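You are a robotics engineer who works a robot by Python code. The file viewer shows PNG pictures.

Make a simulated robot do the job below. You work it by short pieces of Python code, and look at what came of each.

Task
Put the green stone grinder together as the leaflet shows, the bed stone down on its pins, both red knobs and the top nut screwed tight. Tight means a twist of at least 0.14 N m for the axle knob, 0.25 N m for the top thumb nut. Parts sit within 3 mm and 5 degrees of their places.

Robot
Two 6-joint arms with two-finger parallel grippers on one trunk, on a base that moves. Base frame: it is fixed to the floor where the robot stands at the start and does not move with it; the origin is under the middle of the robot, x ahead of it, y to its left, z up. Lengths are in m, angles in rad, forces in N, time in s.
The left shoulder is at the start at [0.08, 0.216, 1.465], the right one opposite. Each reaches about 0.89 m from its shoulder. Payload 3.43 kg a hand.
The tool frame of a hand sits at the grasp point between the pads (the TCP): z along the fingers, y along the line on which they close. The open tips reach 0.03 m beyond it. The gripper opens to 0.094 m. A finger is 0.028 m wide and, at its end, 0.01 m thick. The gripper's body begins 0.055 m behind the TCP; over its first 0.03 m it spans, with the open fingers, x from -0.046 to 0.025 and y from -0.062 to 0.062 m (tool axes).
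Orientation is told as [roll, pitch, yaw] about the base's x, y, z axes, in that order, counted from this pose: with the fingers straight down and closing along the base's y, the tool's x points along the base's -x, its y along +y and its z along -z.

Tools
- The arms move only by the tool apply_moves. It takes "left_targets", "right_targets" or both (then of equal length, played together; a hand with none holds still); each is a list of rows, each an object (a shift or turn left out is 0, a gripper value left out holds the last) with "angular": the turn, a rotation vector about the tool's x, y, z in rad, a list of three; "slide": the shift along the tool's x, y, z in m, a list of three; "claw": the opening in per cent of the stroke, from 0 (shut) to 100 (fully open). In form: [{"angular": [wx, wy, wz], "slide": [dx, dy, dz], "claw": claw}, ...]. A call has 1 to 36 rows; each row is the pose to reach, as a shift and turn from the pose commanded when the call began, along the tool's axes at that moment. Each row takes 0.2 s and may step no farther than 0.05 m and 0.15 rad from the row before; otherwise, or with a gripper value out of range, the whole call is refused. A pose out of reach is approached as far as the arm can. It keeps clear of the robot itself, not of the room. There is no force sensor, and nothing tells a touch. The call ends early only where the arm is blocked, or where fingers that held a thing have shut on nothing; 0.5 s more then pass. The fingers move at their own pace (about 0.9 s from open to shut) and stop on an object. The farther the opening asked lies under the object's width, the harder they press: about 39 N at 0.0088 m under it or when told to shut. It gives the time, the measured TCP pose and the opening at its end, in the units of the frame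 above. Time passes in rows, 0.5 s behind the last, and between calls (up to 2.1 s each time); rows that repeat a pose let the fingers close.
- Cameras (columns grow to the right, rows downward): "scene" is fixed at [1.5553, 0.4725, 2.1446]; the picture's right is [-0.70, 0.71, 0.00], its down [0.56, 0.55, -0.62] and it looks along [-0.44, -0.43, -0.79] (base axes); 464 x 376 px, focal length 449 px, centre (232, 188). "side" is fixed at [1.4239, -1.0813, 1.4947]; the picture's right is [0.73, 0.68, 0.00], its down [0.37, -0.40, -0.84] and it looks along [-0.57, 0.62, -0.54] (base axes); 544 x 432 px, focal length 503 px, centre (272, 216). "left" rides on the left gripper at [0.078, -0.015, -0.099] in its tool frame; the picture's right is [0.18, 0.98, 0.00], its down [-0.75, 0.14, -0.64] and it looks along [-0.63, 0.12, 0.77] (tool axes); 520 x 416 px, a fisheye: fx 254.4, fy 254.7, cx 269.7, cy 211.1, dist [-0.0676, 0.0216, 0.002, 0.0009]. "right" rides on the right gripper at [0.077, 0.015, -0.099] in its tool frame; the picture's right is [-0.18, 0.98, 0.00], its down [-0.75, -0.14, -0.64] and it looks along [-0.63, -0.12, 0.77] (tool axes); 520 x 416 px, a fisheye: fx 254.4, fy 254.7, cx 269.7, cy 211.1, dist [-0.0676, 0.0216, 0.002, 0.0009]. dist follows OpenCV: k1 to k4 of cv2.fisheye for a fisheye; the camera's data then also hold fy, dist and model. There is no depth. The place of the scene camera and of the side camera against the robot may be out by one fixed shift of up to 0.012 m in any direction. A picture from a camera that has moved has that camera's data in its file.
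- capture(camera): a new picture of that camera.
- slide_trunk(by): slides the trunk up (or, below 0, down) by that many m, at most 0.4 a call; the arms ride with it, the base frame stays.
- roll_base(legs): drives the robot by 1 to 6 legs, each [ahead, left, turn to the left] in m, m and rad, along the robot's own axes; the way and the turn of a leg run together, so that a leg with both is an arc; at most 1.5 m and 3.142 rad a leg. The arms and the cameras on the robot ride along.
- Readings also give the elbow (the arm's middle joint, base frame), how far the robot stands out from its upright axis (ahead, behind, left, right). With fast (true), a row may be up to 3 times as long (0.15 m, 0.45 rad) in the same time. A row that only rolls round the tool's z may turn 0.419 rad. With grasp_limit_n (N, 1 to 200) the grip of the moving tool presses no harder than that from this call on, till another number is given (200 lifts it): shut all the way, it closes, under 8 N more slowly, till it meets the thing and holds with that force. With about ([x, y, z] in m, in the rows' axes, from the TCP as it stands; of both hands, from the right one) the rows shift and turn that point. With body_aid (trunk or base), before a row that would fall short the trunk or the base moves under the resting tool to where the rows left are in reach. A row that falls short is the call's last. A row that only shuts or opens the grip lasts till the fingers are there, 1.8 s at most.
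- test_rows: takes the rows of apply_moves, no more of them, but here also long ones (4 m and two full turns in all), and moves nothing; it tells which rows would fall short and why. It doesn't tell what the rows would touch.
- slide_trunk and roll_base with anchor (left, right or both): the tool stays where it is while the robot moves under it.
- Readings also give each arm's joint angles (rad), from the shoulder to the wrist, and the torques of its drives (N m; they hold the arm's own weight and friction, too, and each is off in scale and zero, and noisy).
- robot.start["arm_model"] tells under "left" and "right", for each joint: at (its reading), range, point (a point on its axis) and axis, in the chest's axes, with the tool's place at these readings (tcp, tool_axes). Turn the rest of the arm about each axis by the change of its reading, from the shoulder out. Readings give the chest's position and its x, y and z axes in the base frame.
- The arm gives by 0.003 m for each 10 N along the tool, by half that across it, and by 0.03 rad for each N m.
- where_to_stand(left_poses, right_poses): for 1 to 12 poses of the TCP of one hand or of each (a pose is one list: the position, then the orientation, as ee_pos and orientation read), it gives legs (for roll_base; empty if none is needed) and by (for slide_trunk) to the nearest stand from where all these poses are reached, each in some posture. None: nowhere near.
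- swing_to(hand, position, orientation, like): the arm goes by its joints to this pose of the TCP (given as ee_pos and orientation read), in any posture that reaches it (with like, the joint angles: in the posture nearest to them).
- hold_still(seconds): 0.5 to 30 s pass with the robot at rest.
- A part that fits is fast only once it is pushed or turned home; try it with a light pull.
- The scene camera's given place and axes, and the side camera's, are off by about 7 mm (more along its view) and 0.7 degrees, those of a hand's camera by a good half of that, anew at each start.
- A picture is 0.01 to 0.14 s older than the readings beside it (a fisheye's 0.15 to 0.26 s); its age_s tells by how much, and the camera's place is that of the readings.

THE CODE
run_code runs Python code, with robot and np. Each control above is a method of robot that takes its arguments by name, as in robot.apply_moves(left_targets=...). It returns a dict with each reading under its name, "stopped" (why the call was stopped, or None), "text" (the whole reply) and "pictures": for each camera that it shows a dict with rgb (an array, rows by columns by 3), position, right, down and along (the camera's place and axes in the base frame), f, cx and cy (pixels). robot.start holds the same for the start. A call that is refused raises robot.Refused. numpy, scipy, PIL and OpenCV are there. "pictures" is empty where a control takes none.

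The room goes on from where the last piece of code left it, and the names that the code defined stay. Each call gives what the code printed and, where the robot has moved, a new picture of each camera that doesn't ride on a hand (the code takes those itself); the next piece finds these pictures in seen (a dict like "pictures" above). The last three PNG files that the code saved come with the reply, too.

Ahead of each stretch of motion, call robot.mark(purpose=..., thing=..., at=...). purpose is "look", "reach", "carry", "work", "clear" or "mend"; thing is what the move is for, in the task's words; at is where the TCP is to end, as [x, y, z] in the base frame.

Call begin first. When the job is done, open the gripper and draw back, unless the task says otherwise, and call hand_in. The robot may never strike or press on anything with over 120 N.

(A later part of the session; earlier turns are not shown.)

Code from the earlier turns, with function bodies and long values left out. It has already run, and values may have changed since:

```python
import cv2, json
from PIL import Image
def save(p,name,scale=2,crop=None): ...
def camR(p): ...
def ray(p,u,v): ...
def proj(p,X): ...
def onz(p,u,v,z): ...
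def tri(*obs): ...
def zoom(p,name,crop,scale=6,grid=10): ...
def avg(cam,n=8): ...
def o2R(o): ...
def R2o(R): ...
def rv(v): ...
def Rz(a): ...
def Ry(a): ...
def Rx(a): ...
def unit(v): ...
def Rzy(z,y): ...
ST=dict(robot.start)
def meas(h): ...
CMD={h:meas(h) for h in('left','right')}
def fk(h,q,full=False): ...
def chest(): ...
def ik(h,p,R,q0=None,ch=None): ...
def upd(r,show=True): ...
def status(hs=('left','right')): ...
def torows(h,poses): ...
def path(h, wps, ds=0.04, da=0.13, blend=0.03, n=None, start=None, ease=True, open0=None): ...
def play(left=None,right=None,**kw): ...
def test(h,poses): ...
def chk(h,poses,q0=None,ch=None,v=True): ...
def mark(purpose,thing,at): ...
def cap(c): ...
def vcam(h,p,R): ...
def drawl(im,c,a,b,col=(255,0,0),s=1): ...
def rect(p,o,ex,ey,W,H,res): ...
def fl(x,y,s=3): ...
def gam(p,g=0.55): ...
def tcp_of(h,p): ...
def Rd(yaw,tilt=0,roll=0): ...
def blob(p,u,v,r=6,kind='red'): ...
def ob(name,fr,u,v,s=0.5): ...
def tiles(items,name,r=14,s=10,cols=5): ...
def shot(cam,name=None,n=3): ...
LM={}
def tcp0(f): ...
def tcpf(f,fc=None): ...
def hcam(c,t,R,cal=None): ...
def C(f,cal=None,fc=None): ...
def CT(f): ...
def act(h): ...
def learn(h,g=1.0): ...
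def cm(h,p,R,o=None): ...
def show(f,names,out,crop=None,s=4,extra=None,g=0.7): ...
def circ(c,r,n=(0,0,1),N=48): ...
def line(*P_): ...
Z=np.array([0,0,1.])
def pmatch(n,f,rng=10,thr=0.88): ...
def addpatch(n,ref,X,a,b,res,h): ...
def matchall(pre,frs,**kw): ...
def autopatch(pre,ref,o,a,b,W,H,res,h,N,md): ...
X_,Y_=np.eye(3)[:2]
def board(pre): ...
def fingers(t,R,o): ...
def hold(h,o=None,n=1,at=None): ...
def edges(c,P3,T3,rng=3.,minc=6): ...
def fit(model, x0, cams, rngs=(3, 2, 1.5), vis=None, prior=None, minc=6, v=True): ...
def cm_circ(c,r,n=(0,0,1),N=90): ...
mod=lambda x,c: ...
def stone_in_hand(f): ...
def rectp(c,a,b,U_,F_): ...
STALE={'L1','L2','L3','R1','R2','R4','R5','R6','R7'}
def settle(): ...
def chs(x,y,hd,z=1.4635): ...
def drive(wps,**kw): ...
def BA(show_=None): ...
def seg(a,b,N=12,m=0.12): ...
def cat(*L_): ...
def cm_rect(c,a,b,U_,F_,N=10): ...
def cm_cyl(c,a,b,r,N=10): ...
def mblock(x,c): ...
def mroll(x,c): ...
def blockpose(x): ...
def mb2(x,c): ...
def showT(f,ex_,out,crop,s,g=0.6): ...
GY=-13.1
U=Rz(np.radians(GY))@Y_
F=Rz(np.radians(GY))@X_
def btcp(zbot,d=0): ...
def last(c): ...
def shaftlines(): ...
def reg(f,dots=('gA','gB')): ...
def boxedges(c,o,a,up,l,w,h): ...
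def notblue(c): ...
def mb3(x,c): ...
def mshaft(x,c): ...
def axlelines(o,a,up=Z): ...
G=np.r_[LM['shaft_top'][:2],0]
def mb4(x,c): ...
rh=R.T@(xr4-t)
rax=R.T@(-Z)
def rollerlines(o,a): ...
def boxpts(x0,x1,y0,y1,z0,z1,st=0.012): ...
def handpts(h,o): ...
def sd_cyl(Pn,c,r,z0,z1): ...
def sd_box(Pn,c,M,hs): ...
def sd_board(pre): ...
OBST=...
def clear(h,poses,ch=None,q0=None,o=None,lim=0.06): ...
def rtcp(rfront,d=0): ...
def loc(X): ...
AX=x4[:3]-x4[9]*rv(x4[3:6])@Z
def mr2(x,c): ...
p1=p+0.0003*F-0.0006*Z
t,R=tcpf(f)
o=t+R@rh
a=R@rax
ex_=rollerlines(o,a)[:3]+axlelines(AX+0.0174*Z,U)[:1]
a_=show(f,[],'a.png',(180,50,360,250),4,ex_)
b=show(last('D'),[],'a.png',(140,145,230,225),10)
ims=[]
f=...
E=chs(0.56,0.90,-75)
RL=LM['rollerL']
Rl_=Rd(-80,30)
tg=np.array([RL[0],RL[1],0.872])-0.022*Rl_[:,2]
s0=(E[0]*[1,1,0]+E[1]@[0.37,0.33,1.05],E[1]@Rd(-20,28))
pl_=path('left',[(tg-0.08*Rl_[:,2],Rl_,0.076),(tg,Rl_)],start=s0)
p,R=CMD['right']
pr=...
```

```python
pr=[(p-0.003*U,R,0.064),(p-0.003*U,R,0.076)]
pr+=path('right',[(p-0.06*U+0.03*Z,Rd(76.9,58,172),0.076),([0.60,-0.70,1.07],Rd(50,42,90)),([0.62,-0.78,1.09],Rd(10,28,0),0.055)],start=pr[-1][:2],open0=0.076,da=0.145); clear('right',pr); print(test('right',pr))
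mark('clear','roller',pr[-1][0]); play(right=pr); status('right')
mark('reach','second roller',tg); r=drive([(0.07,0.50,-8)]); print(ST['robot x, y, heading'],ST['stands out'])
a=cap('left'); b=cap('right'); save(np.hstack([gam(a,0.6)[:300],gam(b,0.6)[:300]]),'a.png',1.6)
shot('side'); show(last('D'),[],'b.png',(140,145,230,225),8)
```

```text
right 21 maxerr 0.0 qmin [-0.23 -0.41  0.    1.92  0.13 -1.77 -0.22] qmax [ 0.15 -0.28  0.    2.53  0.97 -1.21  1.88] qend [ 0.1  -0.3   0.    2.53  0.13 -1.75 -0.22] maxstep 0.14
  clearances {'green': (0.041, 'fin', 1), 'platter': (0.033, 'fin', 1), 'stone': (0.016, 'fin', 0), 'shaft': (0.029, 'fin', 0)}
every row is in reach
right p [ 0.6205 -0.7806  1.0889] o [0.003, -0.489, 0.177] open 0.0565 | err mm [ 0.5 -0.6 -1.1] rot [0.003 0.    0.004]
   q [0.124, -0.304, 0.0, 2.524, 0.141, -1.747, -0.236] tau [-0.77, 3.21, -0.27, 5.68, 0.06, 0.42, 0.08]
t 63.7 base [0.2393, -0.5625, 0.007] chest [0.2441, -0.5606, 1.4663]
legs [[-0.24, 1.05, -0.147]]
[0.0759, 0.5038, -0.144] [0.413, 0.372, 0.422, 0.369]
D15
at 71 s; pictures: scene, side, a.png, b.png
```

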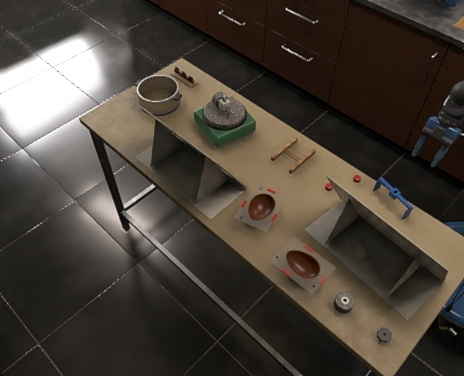

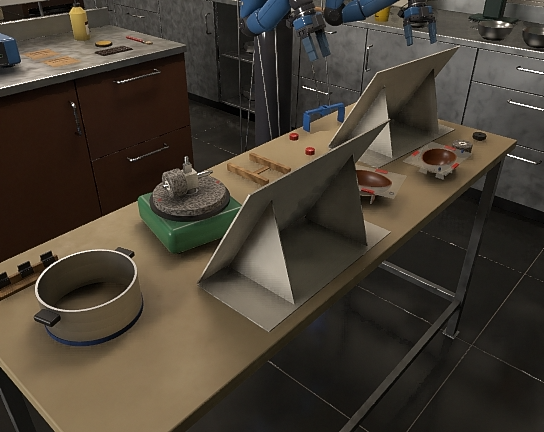

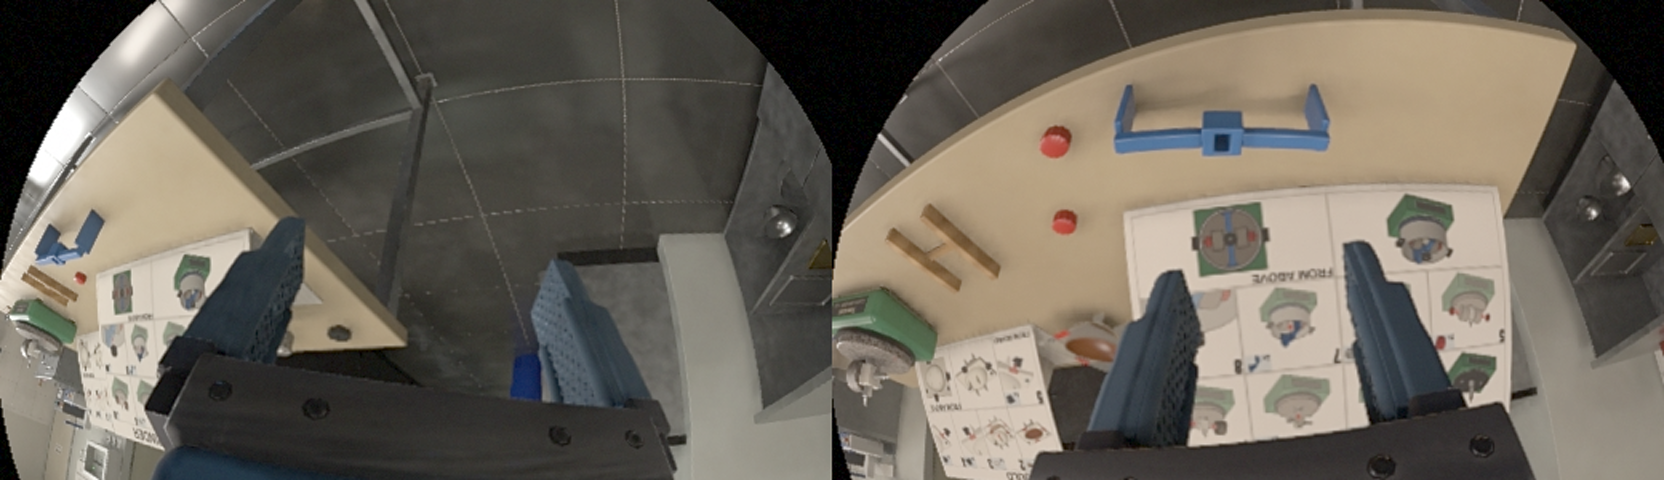

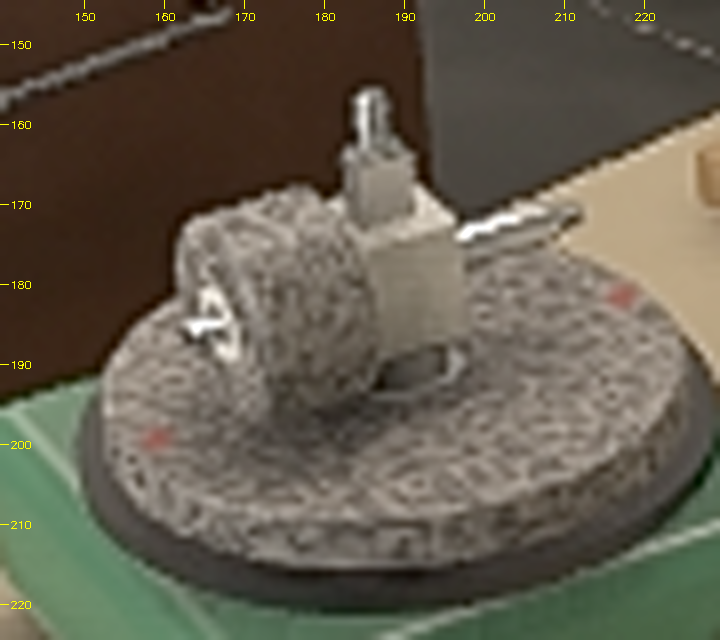

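```python
shot('right'); STALE.add(last('R')); Rscr=last('R')
def sweep(a,b,N=30):
    x,y,h=a; X,Y,H=b; H=np.radians(H); h=np.radians(h); d=Rz(-h)[:2,:2]@[X-x,Y-y]; A=H-h+1e-6
    V=lambda t:np.array([[np.sin(t),-(1-np.cos(t))],[1-np.cos(t),np.sin(t)]])/A; w=np.linalg.solve(V(A),d)
    return [(*(np.array([x,y])+Rz(h)[:2,:2]@V(A*s)@w),h+A*s) for s in np.linspace(0,1,N)]
def basecheck(wps,hands=None):
    x,y,h=ST['robot x, y, heading']; cur=(x,y,np.degrees(h)); B0=(np.array([x,y,0]),Rz(h)); S=[]
    for w in wps: S+=sweep(cur,w); cur=w
    legs=np.array([[0.47,0.487,0],[0.7,0.487,0],[0.966,0.48,0],[0.475,-0.945,0]])
    dl=min(sd_box(legs,np.array([x,y,0])+Rz(h)@[-0.065,0,0],Rz(h),[0.305,0.29,1]).min() for x,y,h in S)-0.03
    ym=max((np.array([x,y,0])+Rz(h)@[a,b,0])[1] for x,y,h in S for a,b in[(-.37,.29),(-.37,-.29),(.4,.43)])
    best={}
    for hh in('left','right'):
        p,R=(hands or CMD)[hh][:2]; Pn=(np.vstack(handpts(hh,ST[hh+'_opening']))@R.T+p-B0[0])@B0[1]
        for x,y,h in S:
            Q=Pn@Rz(h).T+[x,y,0]
            for n,fn in OBST.items(): best[hh,n]=min(best.get((hh,n),9),round(float(fn(Q).min()),3))
    print('leg gap',round(dl,3),'ymax',round(ym,2),{k:v for k,v in best.items() if v<0.1})
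basecheck([(0.58,0.89,-75)])
r=drive([(0.58,0.89,-75)]); status('left')
pl_=path('left',[(tg-0.06*Rl_[:,2],Rl_,0.076)]); clear('left',pl_+[(tg,Rl_)])
```

```text
R22 tcp [0.4156 0.2246 1.0891] o [ 0.0025 -0.4879  0.0249] err mm [-1.6 -1.8  0.2] rot [-0.0004  0.0011  0.0027]
leg gap 0.067 ymax 1.33 {}
legs [[0.127, 0.66, -1.165]]
left p [0.9975 0.6144 1.052 ] o [0.001, -0.489, -1.66] open 0.094 | err mm [0. 0. 0.] rot [0. 0. 0.]
   q [0.637, -0.223, 0.0, 2.327, 0.414, -1.798, -0.831] tau [-2.12, 4.4, -1.14, 6.78, 0.32, 0.48, 0.16]
t 74.8 base [0.5826, 0.8871, -1.312] chest [0.5816, 0.8865, 1.4654]
left 10 maxerr 0.0 qmin [-0.08 -0.22  0.    1.23  0.   -1.74 -0.77] qmax [ 0.57  0.27  0.    2.3   0.39 -0.98 -0.  ] qend [-0.08  0.27  0.    1.23  0.   -0.98 -0.  ] maxstep 0.3
  clearances {'table': (0.005, 'fin', 9), 'leaf': (0.056, 'fore', 8), 'mould2': (0.045, 'fin', 9)}
at 75 s; pictures: scene, side
```

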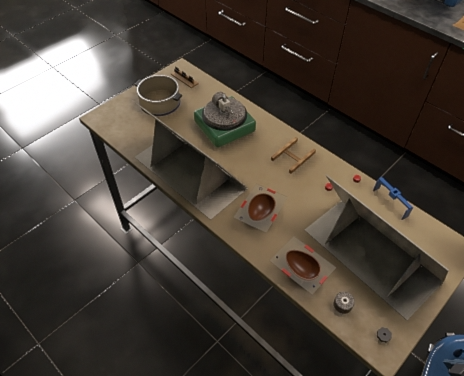

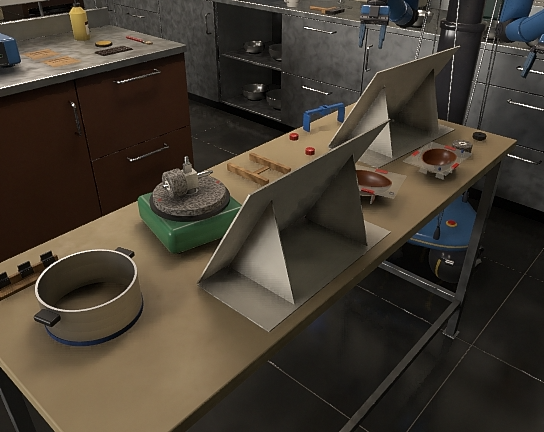

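```python
shot('left'); STALE.add(last('L')); Lnut=last('L')
play(left=pl_); settle(); status('left'); shot('left'); f=last('L')
xl=fit(mroll,np.r_[RL[:2],0.8838,0.027,0.006,0.011],[C(f)],rngs=(4,2,1),prior=[.004,.004,.0002,.0005,.0005,.0005])
a=show(f,[],'a.png',(150,60,400,260),4,rollerlines(xl[:3],-Z)); b=show(Lnut,['nut','rollerL'],'a.png',(100,0,300,200),4); Image.fromarray(np.hstack([a,b])).save('a.png')
```

```text
L15 tcp [0.9963 0.6141 1.0519] o [ 0.0019 -0.4874 -1.6603] err mm [-1.2 -0.3 -0.1] rot [ 0.0015 -0.001   0.0002]
left p [0.9012 0.3528 0.9426] o [0.001, -0.522, -1.398] open 0.0759 | err mm [-0.3 -0.7 -0.4] rot [ 0.002 -0.001 -0.001]
   q [-0.086, 0.168, 0.0, 1.539, 0.0, -1.183, 0.0] tau [-1.29, 12.15, -1.42, 7.52, 0.04, 0.69, 0.05]
t 77.6 base [0.5828, 0.8871, -1.312] chest [0.5825, 0.8863, 1.4641]
L16 tcp [0.9026 0.3531 0.942 ] o [ 0.0009 -0.5217 -1.3986] err mm [ 1.1 -0.5 -1. ] rot [ 0.002  -0.0005 -0.0018]
fit [0.9093 0.3128 0.8838 0.027  0.0059 0.0109] [(109, 0.12)]
at 78 s; pictures: scene, side, a.png
```

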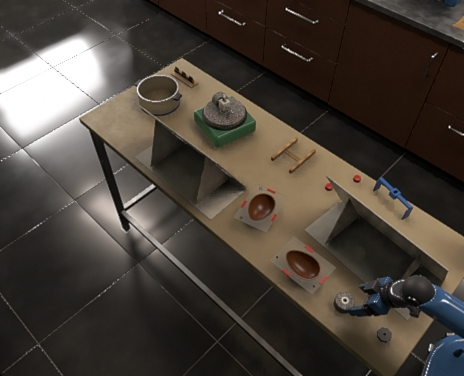

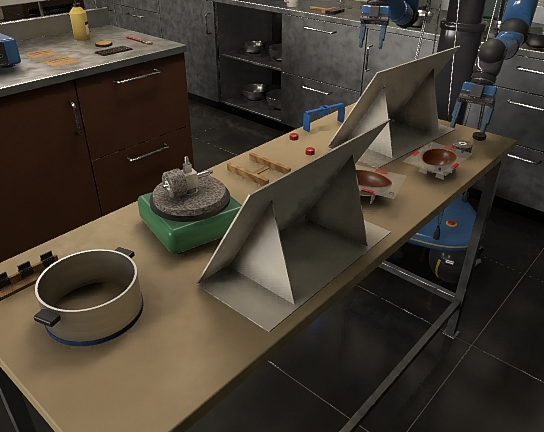

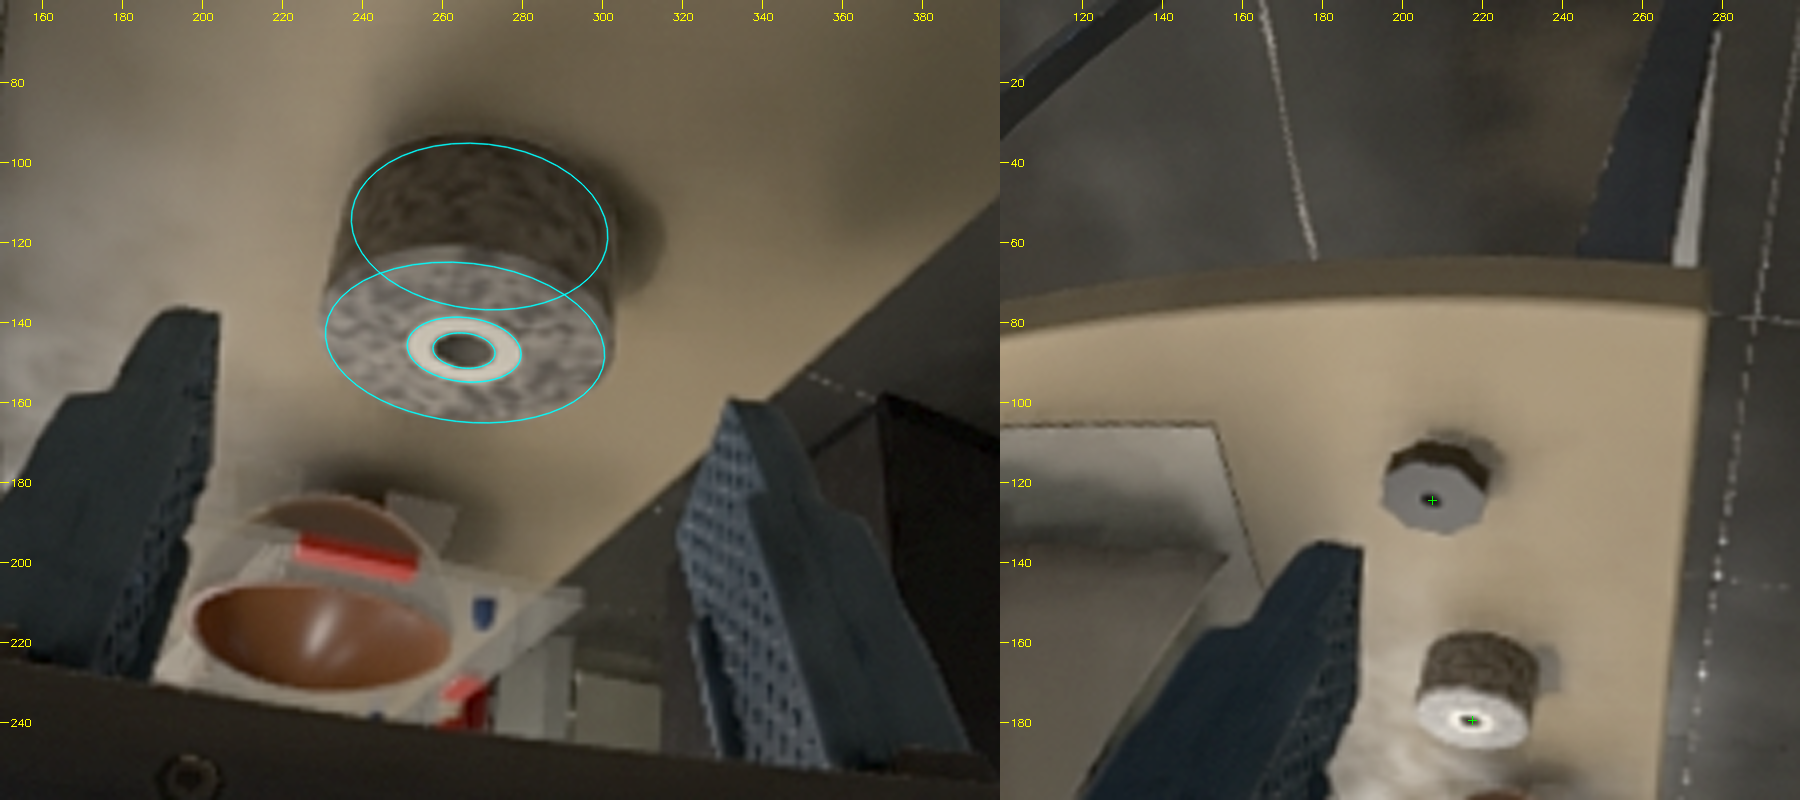

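```python
learn('left',0.8)
tg=np.array([xl[0],xl[1],0.872])-0.022*Rl_[:,2]
pl_=path('left',[cm('left',tg,Rl_,0.07)],ds=0.028); pl_+=hold('left',0.0,at=pl_[-1])
play(left=pl_); status('left'); shot('left'); f=last('L'); t,R=tcpf(f)
xl4=fit(lambda x,c:cat(cm_circ(x[:3],0.006,N=24),cm_circ(x[:3],0.011,N=36)),xl[:3],[C(f)],prior=[.003,.003,.0001],rngs=(4,2,1))
lh=R.T@(xl4-t); lax=R.T@(-Z); print(lh,lax)
show(f,[],'a.png',(180,100,360,250),4,rollerlines(xl4,-Z))
def rb(p,R=None):
    x,y,h=ST['robot x, y, heading']; return (np.array([x,y,0])+Rz(h)@np.array(p),Rz(h)@R)
p,R=CMD['left']
pl_=path('left',[(p+[0.005,0.03,0.07],Rd(-85,30,-10)),([0.93,0.47,1.02],Rd(-120,42,-90)),rb([0.39,0.24,1.05],Rd(-90,60,-179))],da=0.145,blend=0.04); clear('left',pl_); print(pl_[-1][0],test('left',pl_))
basecheck([(0.06,0.50,-8),(0.06,0.10,0)],{'left':pl_[-1],'right':CMD['right']})
W2=chs(*(G-0.46*F)[:2],GY); print(W2[0])
for r_ in(0.15,0.09):
    for ro in(-220,-180,-140): print(ik('left',AX+r_*U,Rd(GY-90,90,ro),q0=[0.2,0.2,0,1,1.5,-1.7,-1.5],ch=W2))
```

```text
off left [ 0.4 -0.5 -0.6] [ 0.0015 -0.0004 -0.0012]
left p [0.9071 0.323  0.8912] o [0.001, -0.521, -1.397] open 0.0577 | err mm [ 0.1 -1.1 -0.4] rot [ 0.004 -0.001 -0.001]
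   q [-0.086, 0.271, 0.0, 1.239, 0.002, -0.99, -0.002] tau [-1.83, 13.73, -1.21, 7.57, 0.19, 0.36, 0.03]
t 79.9 base [0.5828, 0.8871, -1.312] chest [0.5826, 0.8867, 1.4641]
L17 tcp [0.9071 0.3234 0.8913] o [-0.0013 -0.5208 -1.3984] err mm [ 0.1 -0.7 -0.4] rot [ 0.0041  0.0012 -0.004 ]
fit [0.9088 0.312  0.8838] [(60, 0.1)]
[-0.0062 -0.0003  0.0121] [0.4976 0.0001 0.8674]
left 19 maxerr 0.0413 qmin [-0.07 -0.04  0.    1.34  0.02 -2.01  0.01] qmax [ 0.56  0.24  0.    1.95  1.1  -1.06  1.49] qend [ 0.56 -0.04  0.    1.85  1.1  -2.01  1.49] maxstep 0.16
  clearances {'table': (0.022, 'fin', 0), 'mould2': (0.051, 'fin', 0)}
[0.9146 0.5715 1.05  ] left hand would fall short: row 16, 17, 18, 19 (row 16: joint 5 at its end (1 is at the shoulder); short by 0.012 m and 0.122 rad; no clear posture reaches the last pose from here; it does with the base 0.0 m ahead and 0.1 to the left; it does with the tool turned by [-0.122, -0.035, 0.227] rad about the base axes; with body_aid the robot looks for a place from which the rows are in reach)
leg gap 0.07 ymax 1.33 {}
[ 0.1775 -0.3854  1.4635]
(array([ 0.2674,  0.0121,  0.    ,  1.8018,  1.2602, -1.747 , -3.002 ]), 0.211348164707891)
(array([ 0.3502,  0.2382,  0.    ,  0.9725,  1.4428, -1.8976,  1.1897]), 8.991913978068532e-10)
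(array([ 0.3502,  0.2382,  0.    ,  0.9724,  1.4428, -1.8976,  0.4915]), 4.8653955160299426e-09)
(array([ 0.0424, -0.0532,  0.    ,  1.8781,  1.0901, -1.5046, -3.002 ]), 0.20126865756306703)
(array([ 0.2049,  0.1815,  0.    ,  1.0514,  1.502 , -1.7638,  1.2263]), 1.3658737753950407e-10)
(array([ 0.2049,  0.1815,  0.    ,  1.0513,  1.502 , -1.7638,  0.5282]), 3.5195319483825587e-09)
at 80 s; pictures: scene, side, a.png
```

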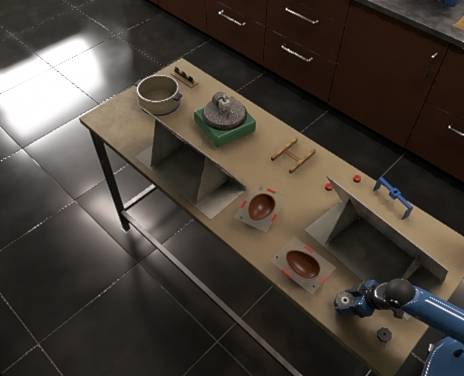

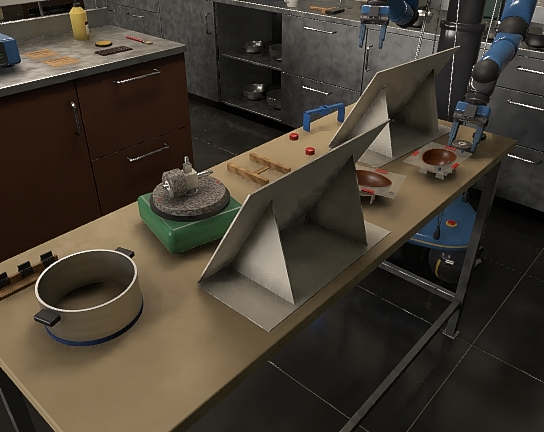

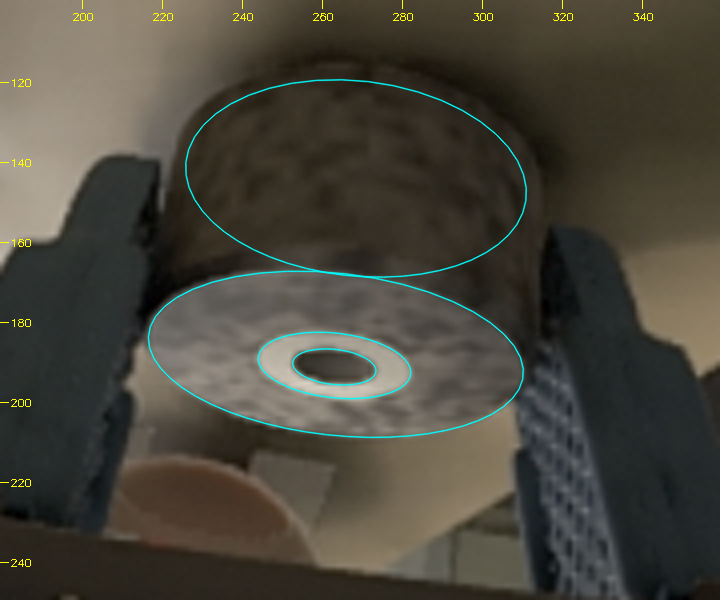

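```python
pl_=path('left',[(p+[0.005,0.03,0.07],Rd(-85,30,-10)),([0.935,0.48,1.01],Rd(-115,42,-90)),rb([0.37,0.17,1.04],Rd(-78,56,-179))],da=0.145,blend=0.04); clear('left',pl_); print(pl_[-1][0],test('left',pl_))
basecheck([(0.06,0.50,-10),(0.06,0.25,-10),(0.1775,-0.3854,GY)],{'left':pl_[-1],'right':CMD['right']})
```

```text
left 19 maxerr 0.0 qmin [-0.07 -0.19  0.    1.34  0.02 -1.92  0.01] qmax [ 0.44  0.24  0.    2.05  1.03 -1.06  1.67] qend [ 0.44 -0.19  0.    2.05  1.03 -1.92  1.67] maxstep 0.16
  clearances {'table': (0.023, 'fin', 0), 'mould2': (0.051, 'fin', 0)}
[0.8418 0.5729 1.04  ] every row is in reach
leg gap 0.069 ymax 1.33 {('left', 'leaf'): 0.085, ('left', 'scraper'): 0.091}
at 80 s; pictures: scene, side
```

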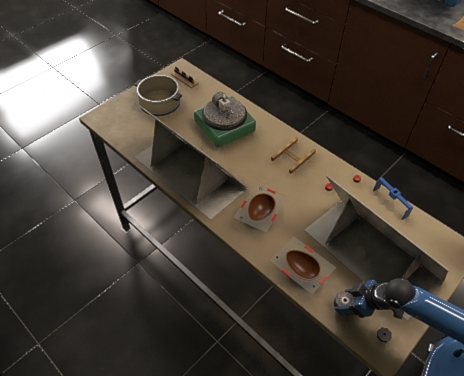

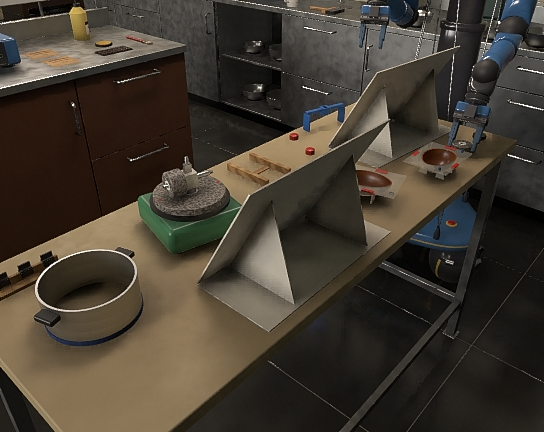

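```python
mark('carry','second roller',AX+0.055*U+0.012*Z); play(left=pl_); print(ST['left_opening'])
r=drive([(0.06,0.50,-10),(0.06,0.27,-10)]); status()
K1=LM['knob1']; Rk=Rd(0,0); tk=np.array([K1[0],K1[1],0.886])
pr=path('right',[(tk+[0,0,0.05],Rk,0.05)]); clear('right',pr+[(tk,Rk)]); print(test('right',pr))
```

```text
0.0577
legs [[-0.13, -0.675, 1.137], [0.04, -0.227, 0.0]]
left p [0.4538 0.3701 1.0381] o [-0.018, 0.973, 1.579] open 0.0577 | err mm [0. 0. 0.] rot [0. 0. 0.]
   q [0.438, -0.195, 0.0, 2.049, 1.028, -1.915, 1.672] tau [-1.86, 5.3, -1.11, 7.71, 1.3, 0.2, 0.07]
right p [ 0.3906 -0.0164  1.0878] o [0.008, -0.489, -0.01] open 0.0565 | err mm [0. 0. 0.] rot [0. 0. 0.]
   q [0.122, -0.305, 0.0, 2.524, 0.141, -1.747, -0.232] tau [0.03, 2.91, -0.07, 6.0, 0.33, 0.45, -0.04]
t 90.8 base [0.0605, 0.27, -0.176] chest [0.0607, 0.2696, 1.465]
right 7 maxerr 0.0 qmin [-0.2  -0.28  0.    1.61 -0.   -1.81 -0.2 ] qmax [ 0.07  0.04  0.    2.46  0.11 -1.65  0.03] qend [-0.2   0.04  0.    1.61 -0.   -1.65  0.03] maxstep 0.18
  clearances {'table': (0.003, 'fin', 6), 'scraper': (0.021, 'body', 6)}
every row is in reach
at 91 s; pictures: scene, side
```

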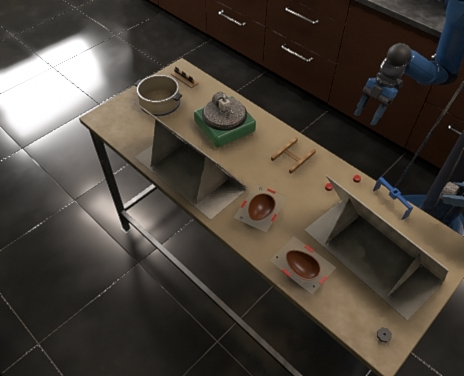

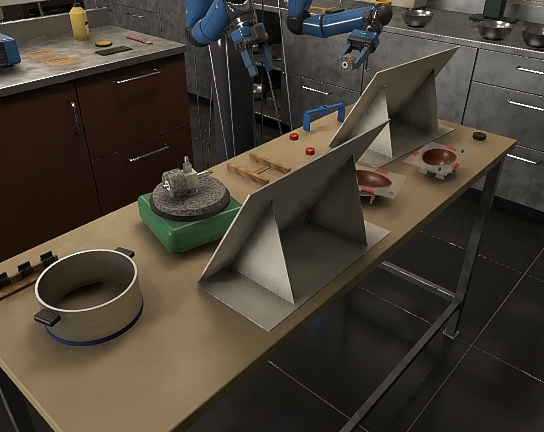

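```python
shot('right'); STALE.add(last('R')); Rk0=last('R'); shot('left'); STALE.add(last('L')); Lk0=last('L')
mark('reach','red knob',tk); play(right=pr); settle(); status('right'); shot('right'); shot('left'); shot('side'); f=last('R')
matchall('lfp',[f,Rk0,Rscr,last('L')]); matchall('egp',[f,Rk0,Rscr,last('L')]); BA()
a=show(f,['knob1','knob2'],'a.png',(220,90,320,190),8); b=show(last('L'),['knob1','knob2','scraper'],'a.png',(130,0,397,267),3)[:800]; Image.fromarray(np.hstack([a,b])).save('a.png')
show(f,['knob1','knob2','scraper'],'b.png',None,3)
```

```text
R23 tcp [ 0.39   -0.0164  1.0884] o [ 0.0053 -0.488  -0.0092] err mm [-0.6 -0.   0.6] rot [-0.0024  0.001  -0.0005]
L18 tcp [0.454  0.3707 1.0395] o [-0.0245  0.9732  1.5752] err mm [0.2 0.6 1.4] rot [-0.0001 -0.0037  0.0016]
right p [0.4716 0.0565 0.9366] o [-0.005, -0.001, -0.004] open 0.0506 | err mm [-0.4  3.2  0.6] rot [-0.005 -0.001 -0.004]
   q [-0.208, 0.042, 0.0, 1.763, -0.005, -1.801, 0.035] tau [-0.12, 8.8, 0.02, 6.58, 0.01, 0.1, -0.04]
t 93.0 base [0.0605, 0.2704, -0.176] chest [0.0613, 0.2709, 1.4651]
R24 tcp [0.4709 0.0554 0.9367] o [-0.0057 -0.0009 -0.004 ] err mm [-1.1  2.2  0.7] rot [-0.0057 -0.0009 -0.004 ]
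L19 tcp [0.4536 0.3707 1.0398] o [-0.0203  0.9736  1.5783] err mm [-0.2  0.6  1.7] rot [-0.0006 -0.0013  0.0012]
D16
lfp R24 8; lfp R23 24; lfp R22 15; lfp L19 19; 
egp R24 16; egp R23 18; egp R22 32; egp L19 0; 
cost 90.1 n 1438
L [ 2.5  5.2 -5.2 -0.6 -0.1  1. ] +- [0.2 0.4 0.4 0.7 0.8 0.8]
R [-2.  -3.6  0.3 -2.6  6.  -1.3] +- [0.2 0.4 0.4 0.8 0.8 0.7]
  big egpR10_2 L9 [-5. -1.]
at 93 s; pictures: scene, side, a.png, b.png
```

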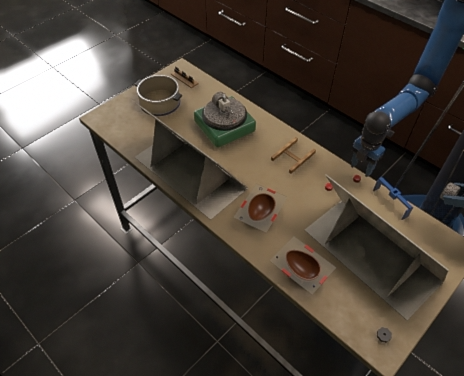

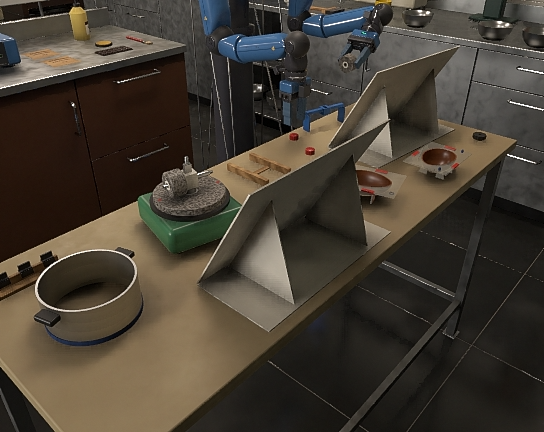

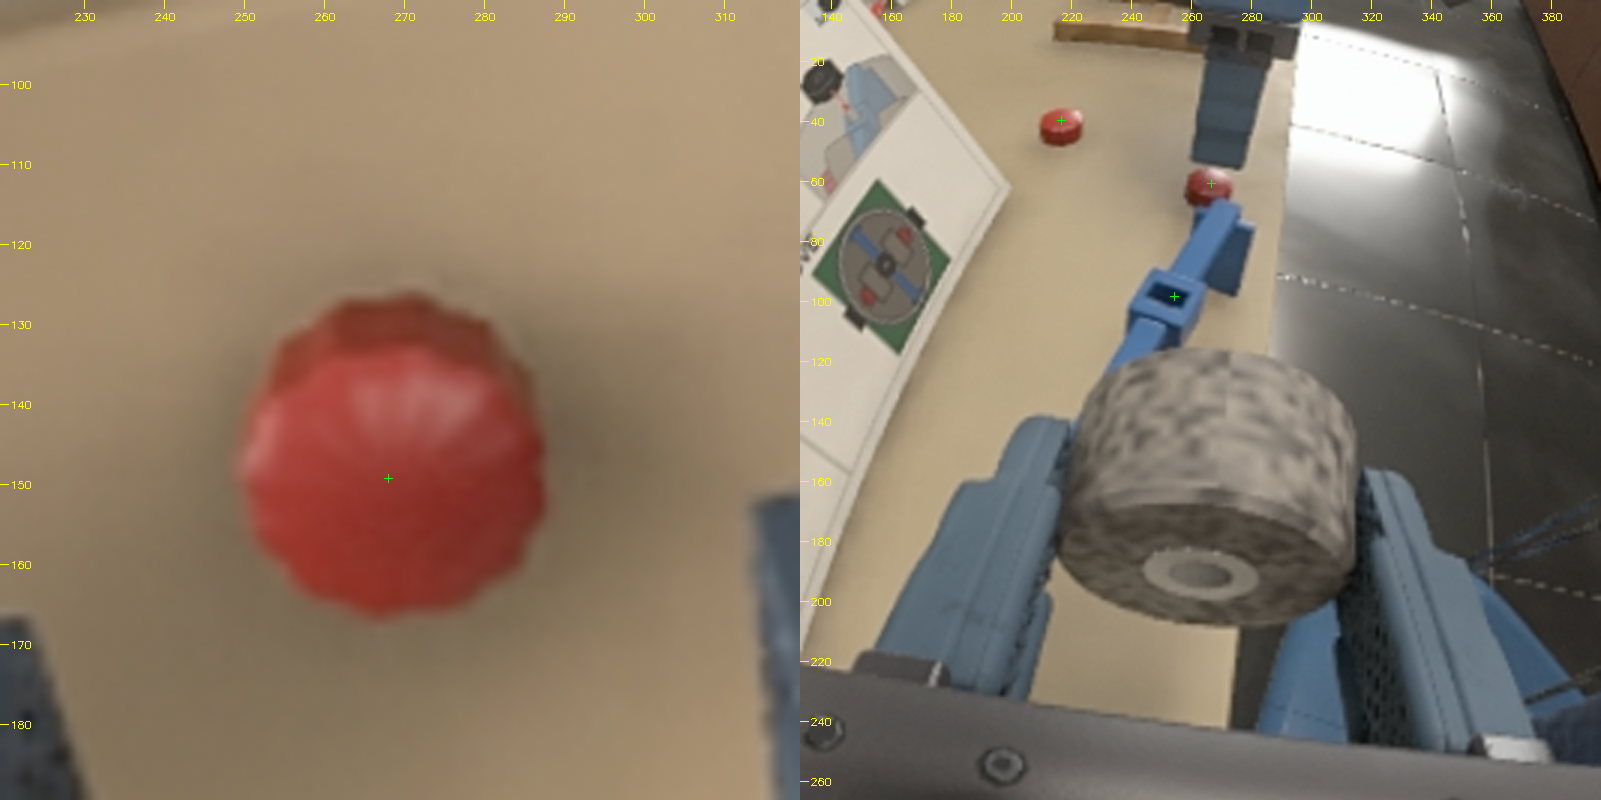

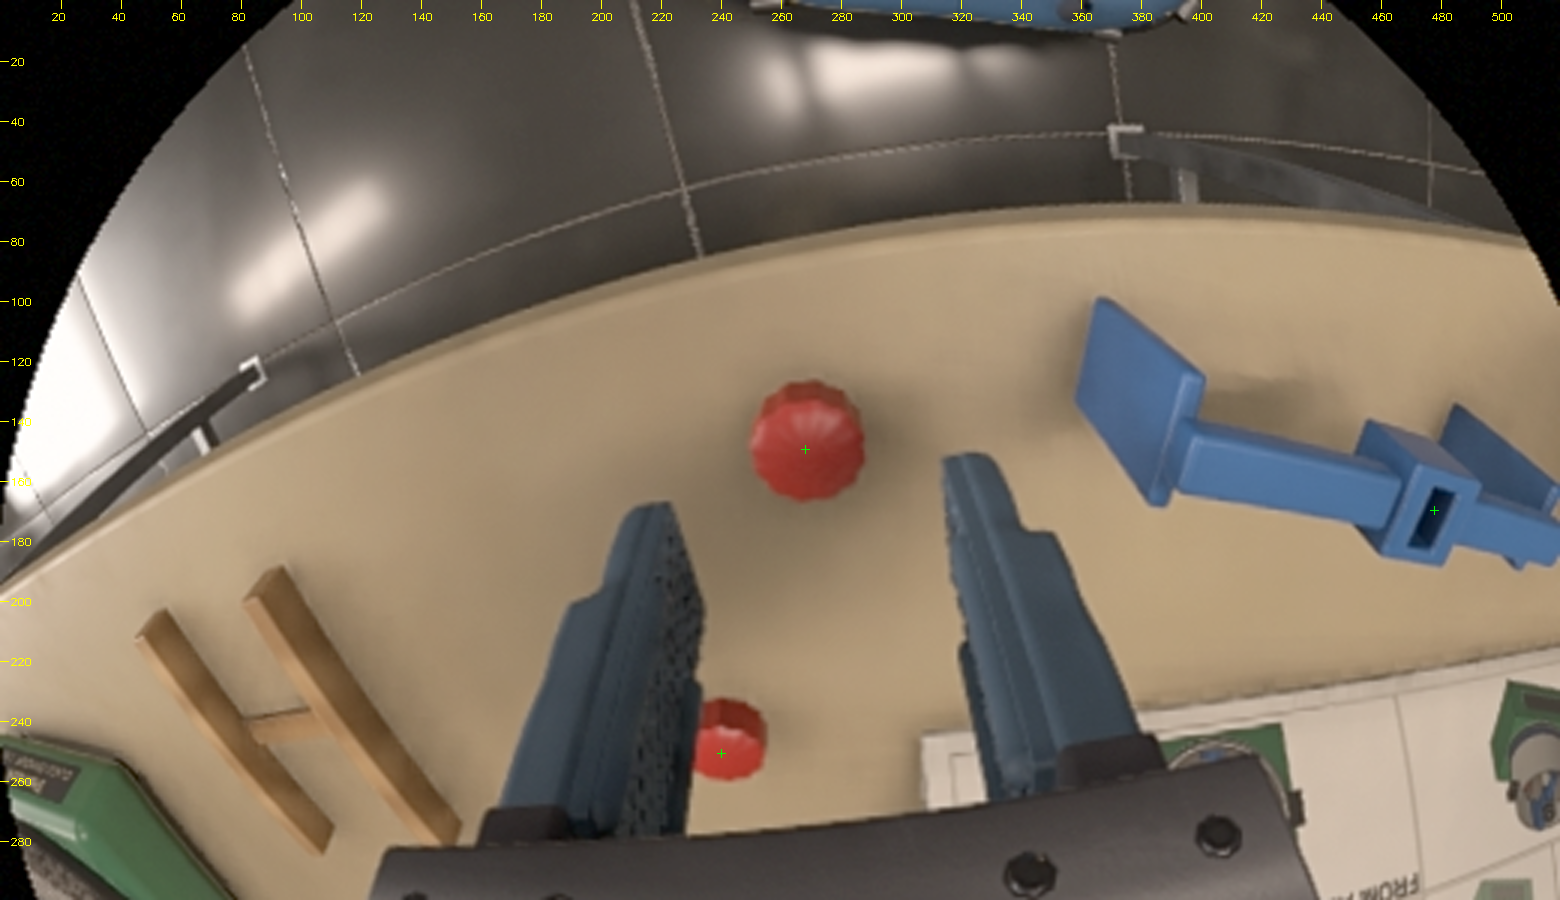

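```python
def cm_sil(c,b,ax,h,r,N=24):
    d=np.array(c['position'])-b; 
    if d@ax<h/2: b=b+ax*h; ax=-ax; d=np.array(c['position'])-b
    e=unit(d-ax*(d@ax)); s=np.cross(ax,e); t=np.linspace(-1.4,1.4,N)[:,None]
    p1=r*(np.cos(t)*e+np.sin(t)*s); t1=-np.sin(t)*e+np.cos(t)*s
    return cat((b+p1,t1),(b+ax*h-p1,t1))
def redc(c):
    im=c['rgb'].astype(float); s=np.clip((im[...,0]-im[...,1])/(im[...,0]+im[...,1]+10),0.1,0.36); return dict(c,rgb=np.repeat(((s-0.1)*900)[...,None],3,2).astype(np.uint8))
mk=lambda x,c:cm_sil(c,x[:3],Z,x[3],x[4])
xk1=fit(mk,[*K1[:2],0.853,0.012,0.014],[redc(C(k)) for k in('R24','R23','R22','L0','L19','R1','D0')])
xk2=fit(mk,[*LM['knob2'][:2],0.853,0.012,0.014],[redc(C(k)) for k in('R23','R22','L4','L19','R1','D0','R19')])
xk=fit(mk,xk1,[redc(C('R24'))],prior=[.002,.002,.0001,.0002,.0005])
ob('scraper','L19',252,98.3,0.4); ob('scraper','R24',476.7,172.3,0.5)
```

```text
fit [0.473  0.0535 0.8508 0.0137 0.014 ] [(48, 0.21), (48, 0.2), (48, 0.19), (48, 0.3), (21, 0.6), (48, 0.19), (48, 0.1)]
fit [0.5781 0.0041 0.8504 0.0141 0.0137] [(48, 0.19), (48, 0.1), (48, 0.1), (42, 0.1), (48, 0.1), (48, 0.1), (48, 0.2)]
fit [0.473  0.0536 0.8508 0.0137 0.014 ] [(48, 0.2)]
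at 93 s; pictures: none, as the robot has not moved
```

```python
c=CT('R24')
for uv in[(313.8,152),(329,152),(333,159),(339.5,176.5),(351,177.5),(379,243),(222.5,167),(207,171),(200.5,196),(190,200.5),(168,266)]:
    o_,d_=ray(c,*uv); print(uv,o_+d_*(0.014-o_[0])/d_[0])
learn('right',0.85); ZT=0.851
tk=np.array([xk[0],xk[1],0.8845])
pr=path('right',[cm('right',tk,Rk,0.040)],ds=0.022)
play(right=pr); settle(); status('right'); shot('right'); f=last('R'); t,R=tcpf(f)
xk_=fit(mk,xk,[redc(C(f))],prior=[.002,.002,.0001,.0002,.0005]); print(R.T@(xk_[:3]-t))
xk_2=fit(mk,xk,[redc(C(f))],prior=[.002,.002,.003,.0001,.0001]); print(R.T@(xk_2[:3]-t))
show(f,[],'a.png',(210,120,330,220),8,[circ(xk_[:3],0.014),circ(xk_[:3]+0.0137*Z,0.014)])
```

```text
(313.8, 152) [0.014  0.0267 0.0295]
(329, 152) [0.014  0.035  0.0273]
(333, 159) [0.014  0.0354 0.0189]
(339.5, 176.5) [0.014  0.0349 0.0018]
(351, 177.5) [ 0.014   0.0401 -0.0003]
(379, 243) [ 0.014   0.04   -0.0418]
(222.5, 167) [ 0.014  -0.0261  0.0293]
(207, 171) [ 0.014  -0.0356  0.0281]
(200.5, 196) [ 0.014  -0.0339  0.0032]
(190, 200.5) [ 0.014  -0.0393  0.0009]
(168, 266) [ 0.014  -0.0391 -0.0407]
off right [-0.9  2.2  0.4] [-0.0049 -0.0008 -0.0039]
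right p [0.4726 0.0522 0.8849] o [-0.001, 0.004, 0.004] open 0.0415 | err mm [-1.2  0.8  0.8] rot [-0.006  0.003  0.   ]
   q [-0.197, 0.045, 0.0, 1.597, -0.002, -1.644, 0.017] tau [-0.28, 9.39, -0.17, 6.34, 0.02, 0.03, -0.05]
t 95.2 base [0.0605, 0.2704, -0.176] chest [0.0609, 0.2707, 1.4651]
R25 tcp [0.4708 0.0522 0.8841] o [-0.0004  0.0041  0.0031] err mm [-3.   0.8  0. ] rot [-0.0053  0.0033 -0.0008]
fit [0.4701 0.0534 0.8508 0.0136 0.0138] [(48, 0.29)]
[0.0015 0.0012 0.0337]
fit [0.4714 0.0532 0.8487 0.0136 0.014 ] [(48, 0.3)]
[0.0002 0.001  0.0358]
at 95 s; pictures: scene, side, a.png
```

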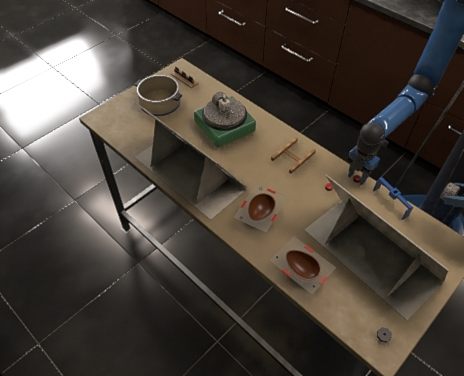

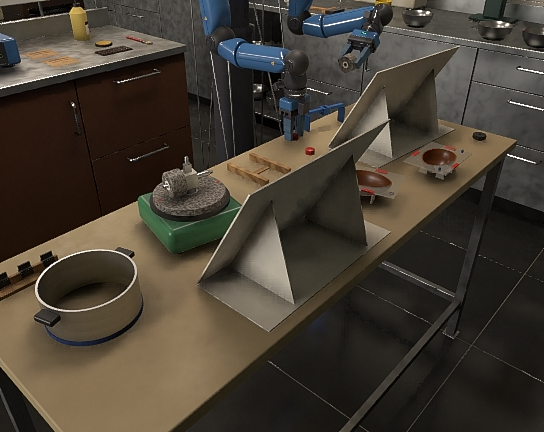

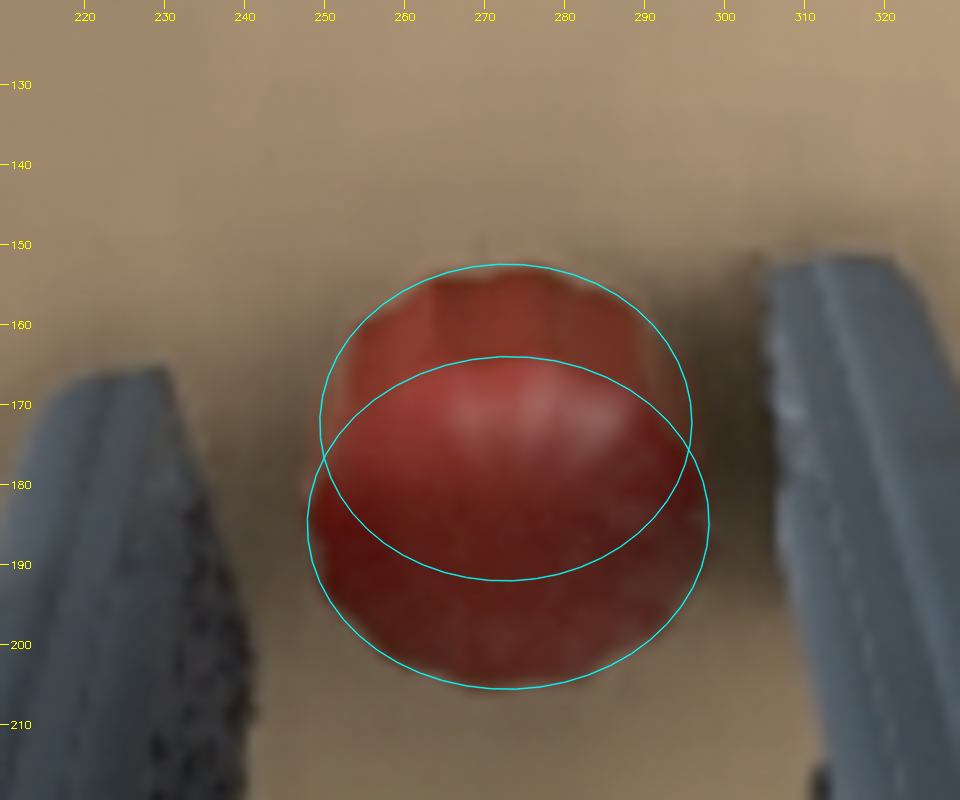

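```python
play(right=hold('right',0.0)); status('right'); shot('right'); f=last('R')
mkT=lambda x,c:cm_sil(c,x[:3],-Z,0.0137,x[3])
xkr=fit(mkT,[0.001,0,0.034,0.0139],[redc(CT(f))],prior=[.002,.002,.0007,.0002])
p,R=CMD['right']
pr=path('right',[(p+[0,-0.01,0.075],Rd(5,5,15)),rb([0.41,-0.20,1.02],Rd(45,35,100)),rb([0.36,-0.16,1.05],Rd(80,65,170))],da=0.145,blend=0.04); clear('right',pr); print(test('right',pr))
basecheck([(0.13,-0.3,GY),(0.1775,-0.3854,GY)],{'left':CMD['left'],'right':pr[-1]})
basecheck([(0.1775,-0.3854,GY)],{'left':CMD['left'],'right':pr[-1]})
```

```text
right p [0.4729 0.0523 0.8845] o [-0.001, 0.004, 0.004] open 0.0264 | err mm [-0.9  0.9  0.4] rot [-0.006  0.003  0.   ]
   q [-0.197, 0.047, 0.0, 1.593, -0.002, -1.644, 0.017] tau [-0.44, 9.49, -0.01, 6.35, 0.02, 0.04, -0.04]
t 95.9 base [0.0605, 0.2704, -0.176] chest [0.0609, 0.2707, 1.4651]
R26 tcp [0.4711 0.0522 0.8838] o [-0.0005  0.0044  0.0032] err mm [-2.7  0.8 -0.3] rot [-0.0053  0.0036 -0.0007]
fit [0.0014 0.     0.0342 0.0136] [(42, 0.36)]
right 18 maxerr 0.0 qmin [-0.18 -0.24  0.    1.67  0.01 -1.93  0.05] qmax [ 0.48  0.03  0.    2.19  1.18 -1.61  1.48] qend [ 0.48 -0.21  0.    2.    1.18 -1.93  1.48] maxstep 0.13
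  clearances {'table': (0.02, 'fin', 0), 'scraper': (0.037, 'fin', 0)}
every row is in reach
leg gap 0.087 ymax 0.62 {('left', 'scraper'): 0.089}
leg gap 0.084 ymax 0.62 {('left', 'leaf'): 0.096, ('left', 'scraper'): 0.089, ('right', 'stone'): 0.092}
at 96 s; pictures: scene, side
```

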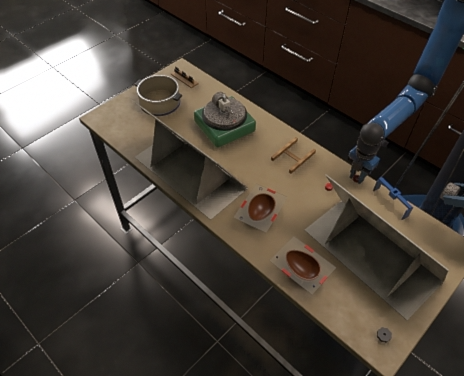

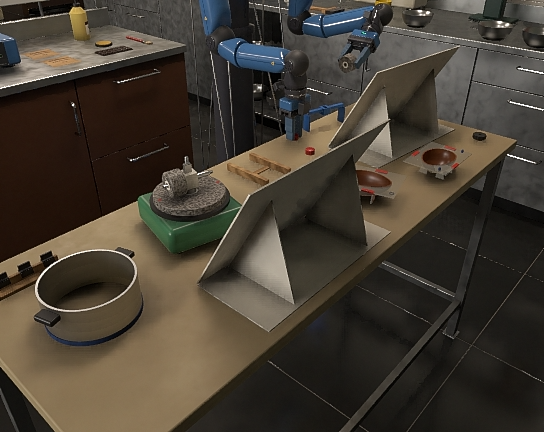

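```python
mark('carry','red knob',AX-0.095*U); play(right=pr)
mark('carry','second roller',AX+0.055*U+0.012*Z); r=drive([(0.1775,-0.3854,GY)]); status()
Rpl=Rd(GY-90,60,-180); Rpl=rv(np.cross(Rpl@lax,-U))@Rpl
def ltcp(rfront,d=0): return AX+d+(rfront+0.031)*U-Rpl@lh
pl_=path('left',[(ltcp(0.095,0.02*Z-0.008*F),Rpl),(ltcp(0.075,0.005*Z),Rpl)],ds=0.035,blend=0.02); clear('left',pl_); print(test('left',pl_))
play(left=pl_); settle(); status('left'); shot('left'); shot('right'); shot('side')
reg(last('L'),[]); reg(last('R'),['gA']); BA(['gA','gB'])
t,R=tcpf(last('L')); o=t+R@lh; a=R@lax; print('rear',loc(o),'front',loc(o+0.031*a))
ex_=rollerlines(o,a)+axlelines(AX+0.0174*Z,U)
a_=show(last('L'),[],'a.png',(180,0,360,230),4,ex_); b=show(last('R'),[],'a.png',(250,0,480,230),4,ex_); Image.fromarray(np.hstack([a_,b])).save('a.png')
show(last('D'),[],'b.png',(150,135,250,215),9,ex_)
```

```text
legs [[0.246, -0.619, -0.053]]
left p [ 0.5727 -0.3131  1.0392] o [-0.02, 0.973, 1.52] open 0.0577 | err mm [0. 0. 0.] rot [0. 0. 0.]
   q [0.438, -0.195, 0.0, 2.049, 1.028, -1.915, 1.672] tau [-1.82, 4.75, -0.94, 7.02, 1.32, 0.22, 0.06]
right p [ 0.485  -0.6316  1.0495] o [0.356, 1.101, -1.585] open 0.0264 | err mm [0. 0. 0.] rot [0. 0. 0.]
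   q [0.473, -0.209, 0.0, 2.009, 1.182, -1.934, 1.484] tau [-0.4, 4.11, 0.08, 6.15, 1.27, 0.18, -0.01]
t 103.7 base [0.169, -0.3945, -0.238] chest [0.1734, -0.3922, 1.4645]
left 5 maxerr 0.0 qmin [ 0.22 -0.15  0.    1.54  1.03 -1.9   1.52] qmax [ 0.41  0.1   0.    1.98  1.06 -1.79  1.66] qend [ 0.22  0.1   0.    1.54  1.05 -1.79  1.52] maxstep 0.15
  clearances {'green': (0.043, 'fin', 4), 'platter': (0.036, 'fin', 4), 'stone': (0.025, 'fin', 4)}
every row is in reach
left p [ 0.6503 -0.3771  0.9913] o [0.0, 1.053, 1.346] open 0.0577 | err mm [-1.4  2.4  1.2] rot [-0.003  0.001  0.004]
   q [0.22, 0.091, 0.0, 1.55, 1.056, -1.789, 1.529] tau [-1.71, 10.45, -1.23, 8.03, 1.42, 0.02, 0.19]
t 105.7 base [0.169, -0.3941, -0.238] chest [0.1726, -0.3896, 1.4639]
L20 tcp [ 0.6505 -0.3787  0.9916] o [0.0019 1.0533 1.3453] err mm [-1.2  0.8  1.5] rot [-0.0031  0.0017  0.0013]
R27 tcp [ 0.4831 -0.6298  1.0503] o [ 0.3539  1.0994 -1.5879] err mm [-1.9  1.8  0.8] rot [-0.0016  0.001  -0.001 ]
D17
gs L20 3; 
egp L20 20; 
gA R27 [-0.6 -0.2] gs R27 3; 
egp R27 31; 
cost 94.2 n 1556
L [ 2.5  5.3 -5.1 -0.6  0.3  0.7] +- [0.2 0.3 0.4 0.6 0.8 0.7]
R [-2.  -3.5  0.3 -2.5  6.3 -1.3] +- [0.1 0.3 0.4 0.7 0.7 0.7]
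gA [ 0.6102 -0.5597  0.9441] [0.3 0.3 0.4]
gB [ 0.6423 -0.4196  0.9441] [0.3 0.3 0.4]
rear [ -2.6 107.2   5.6] front [-2.5 76.2  5.6]
at 106 s; pictures: scene, side, a.png, b.png
```

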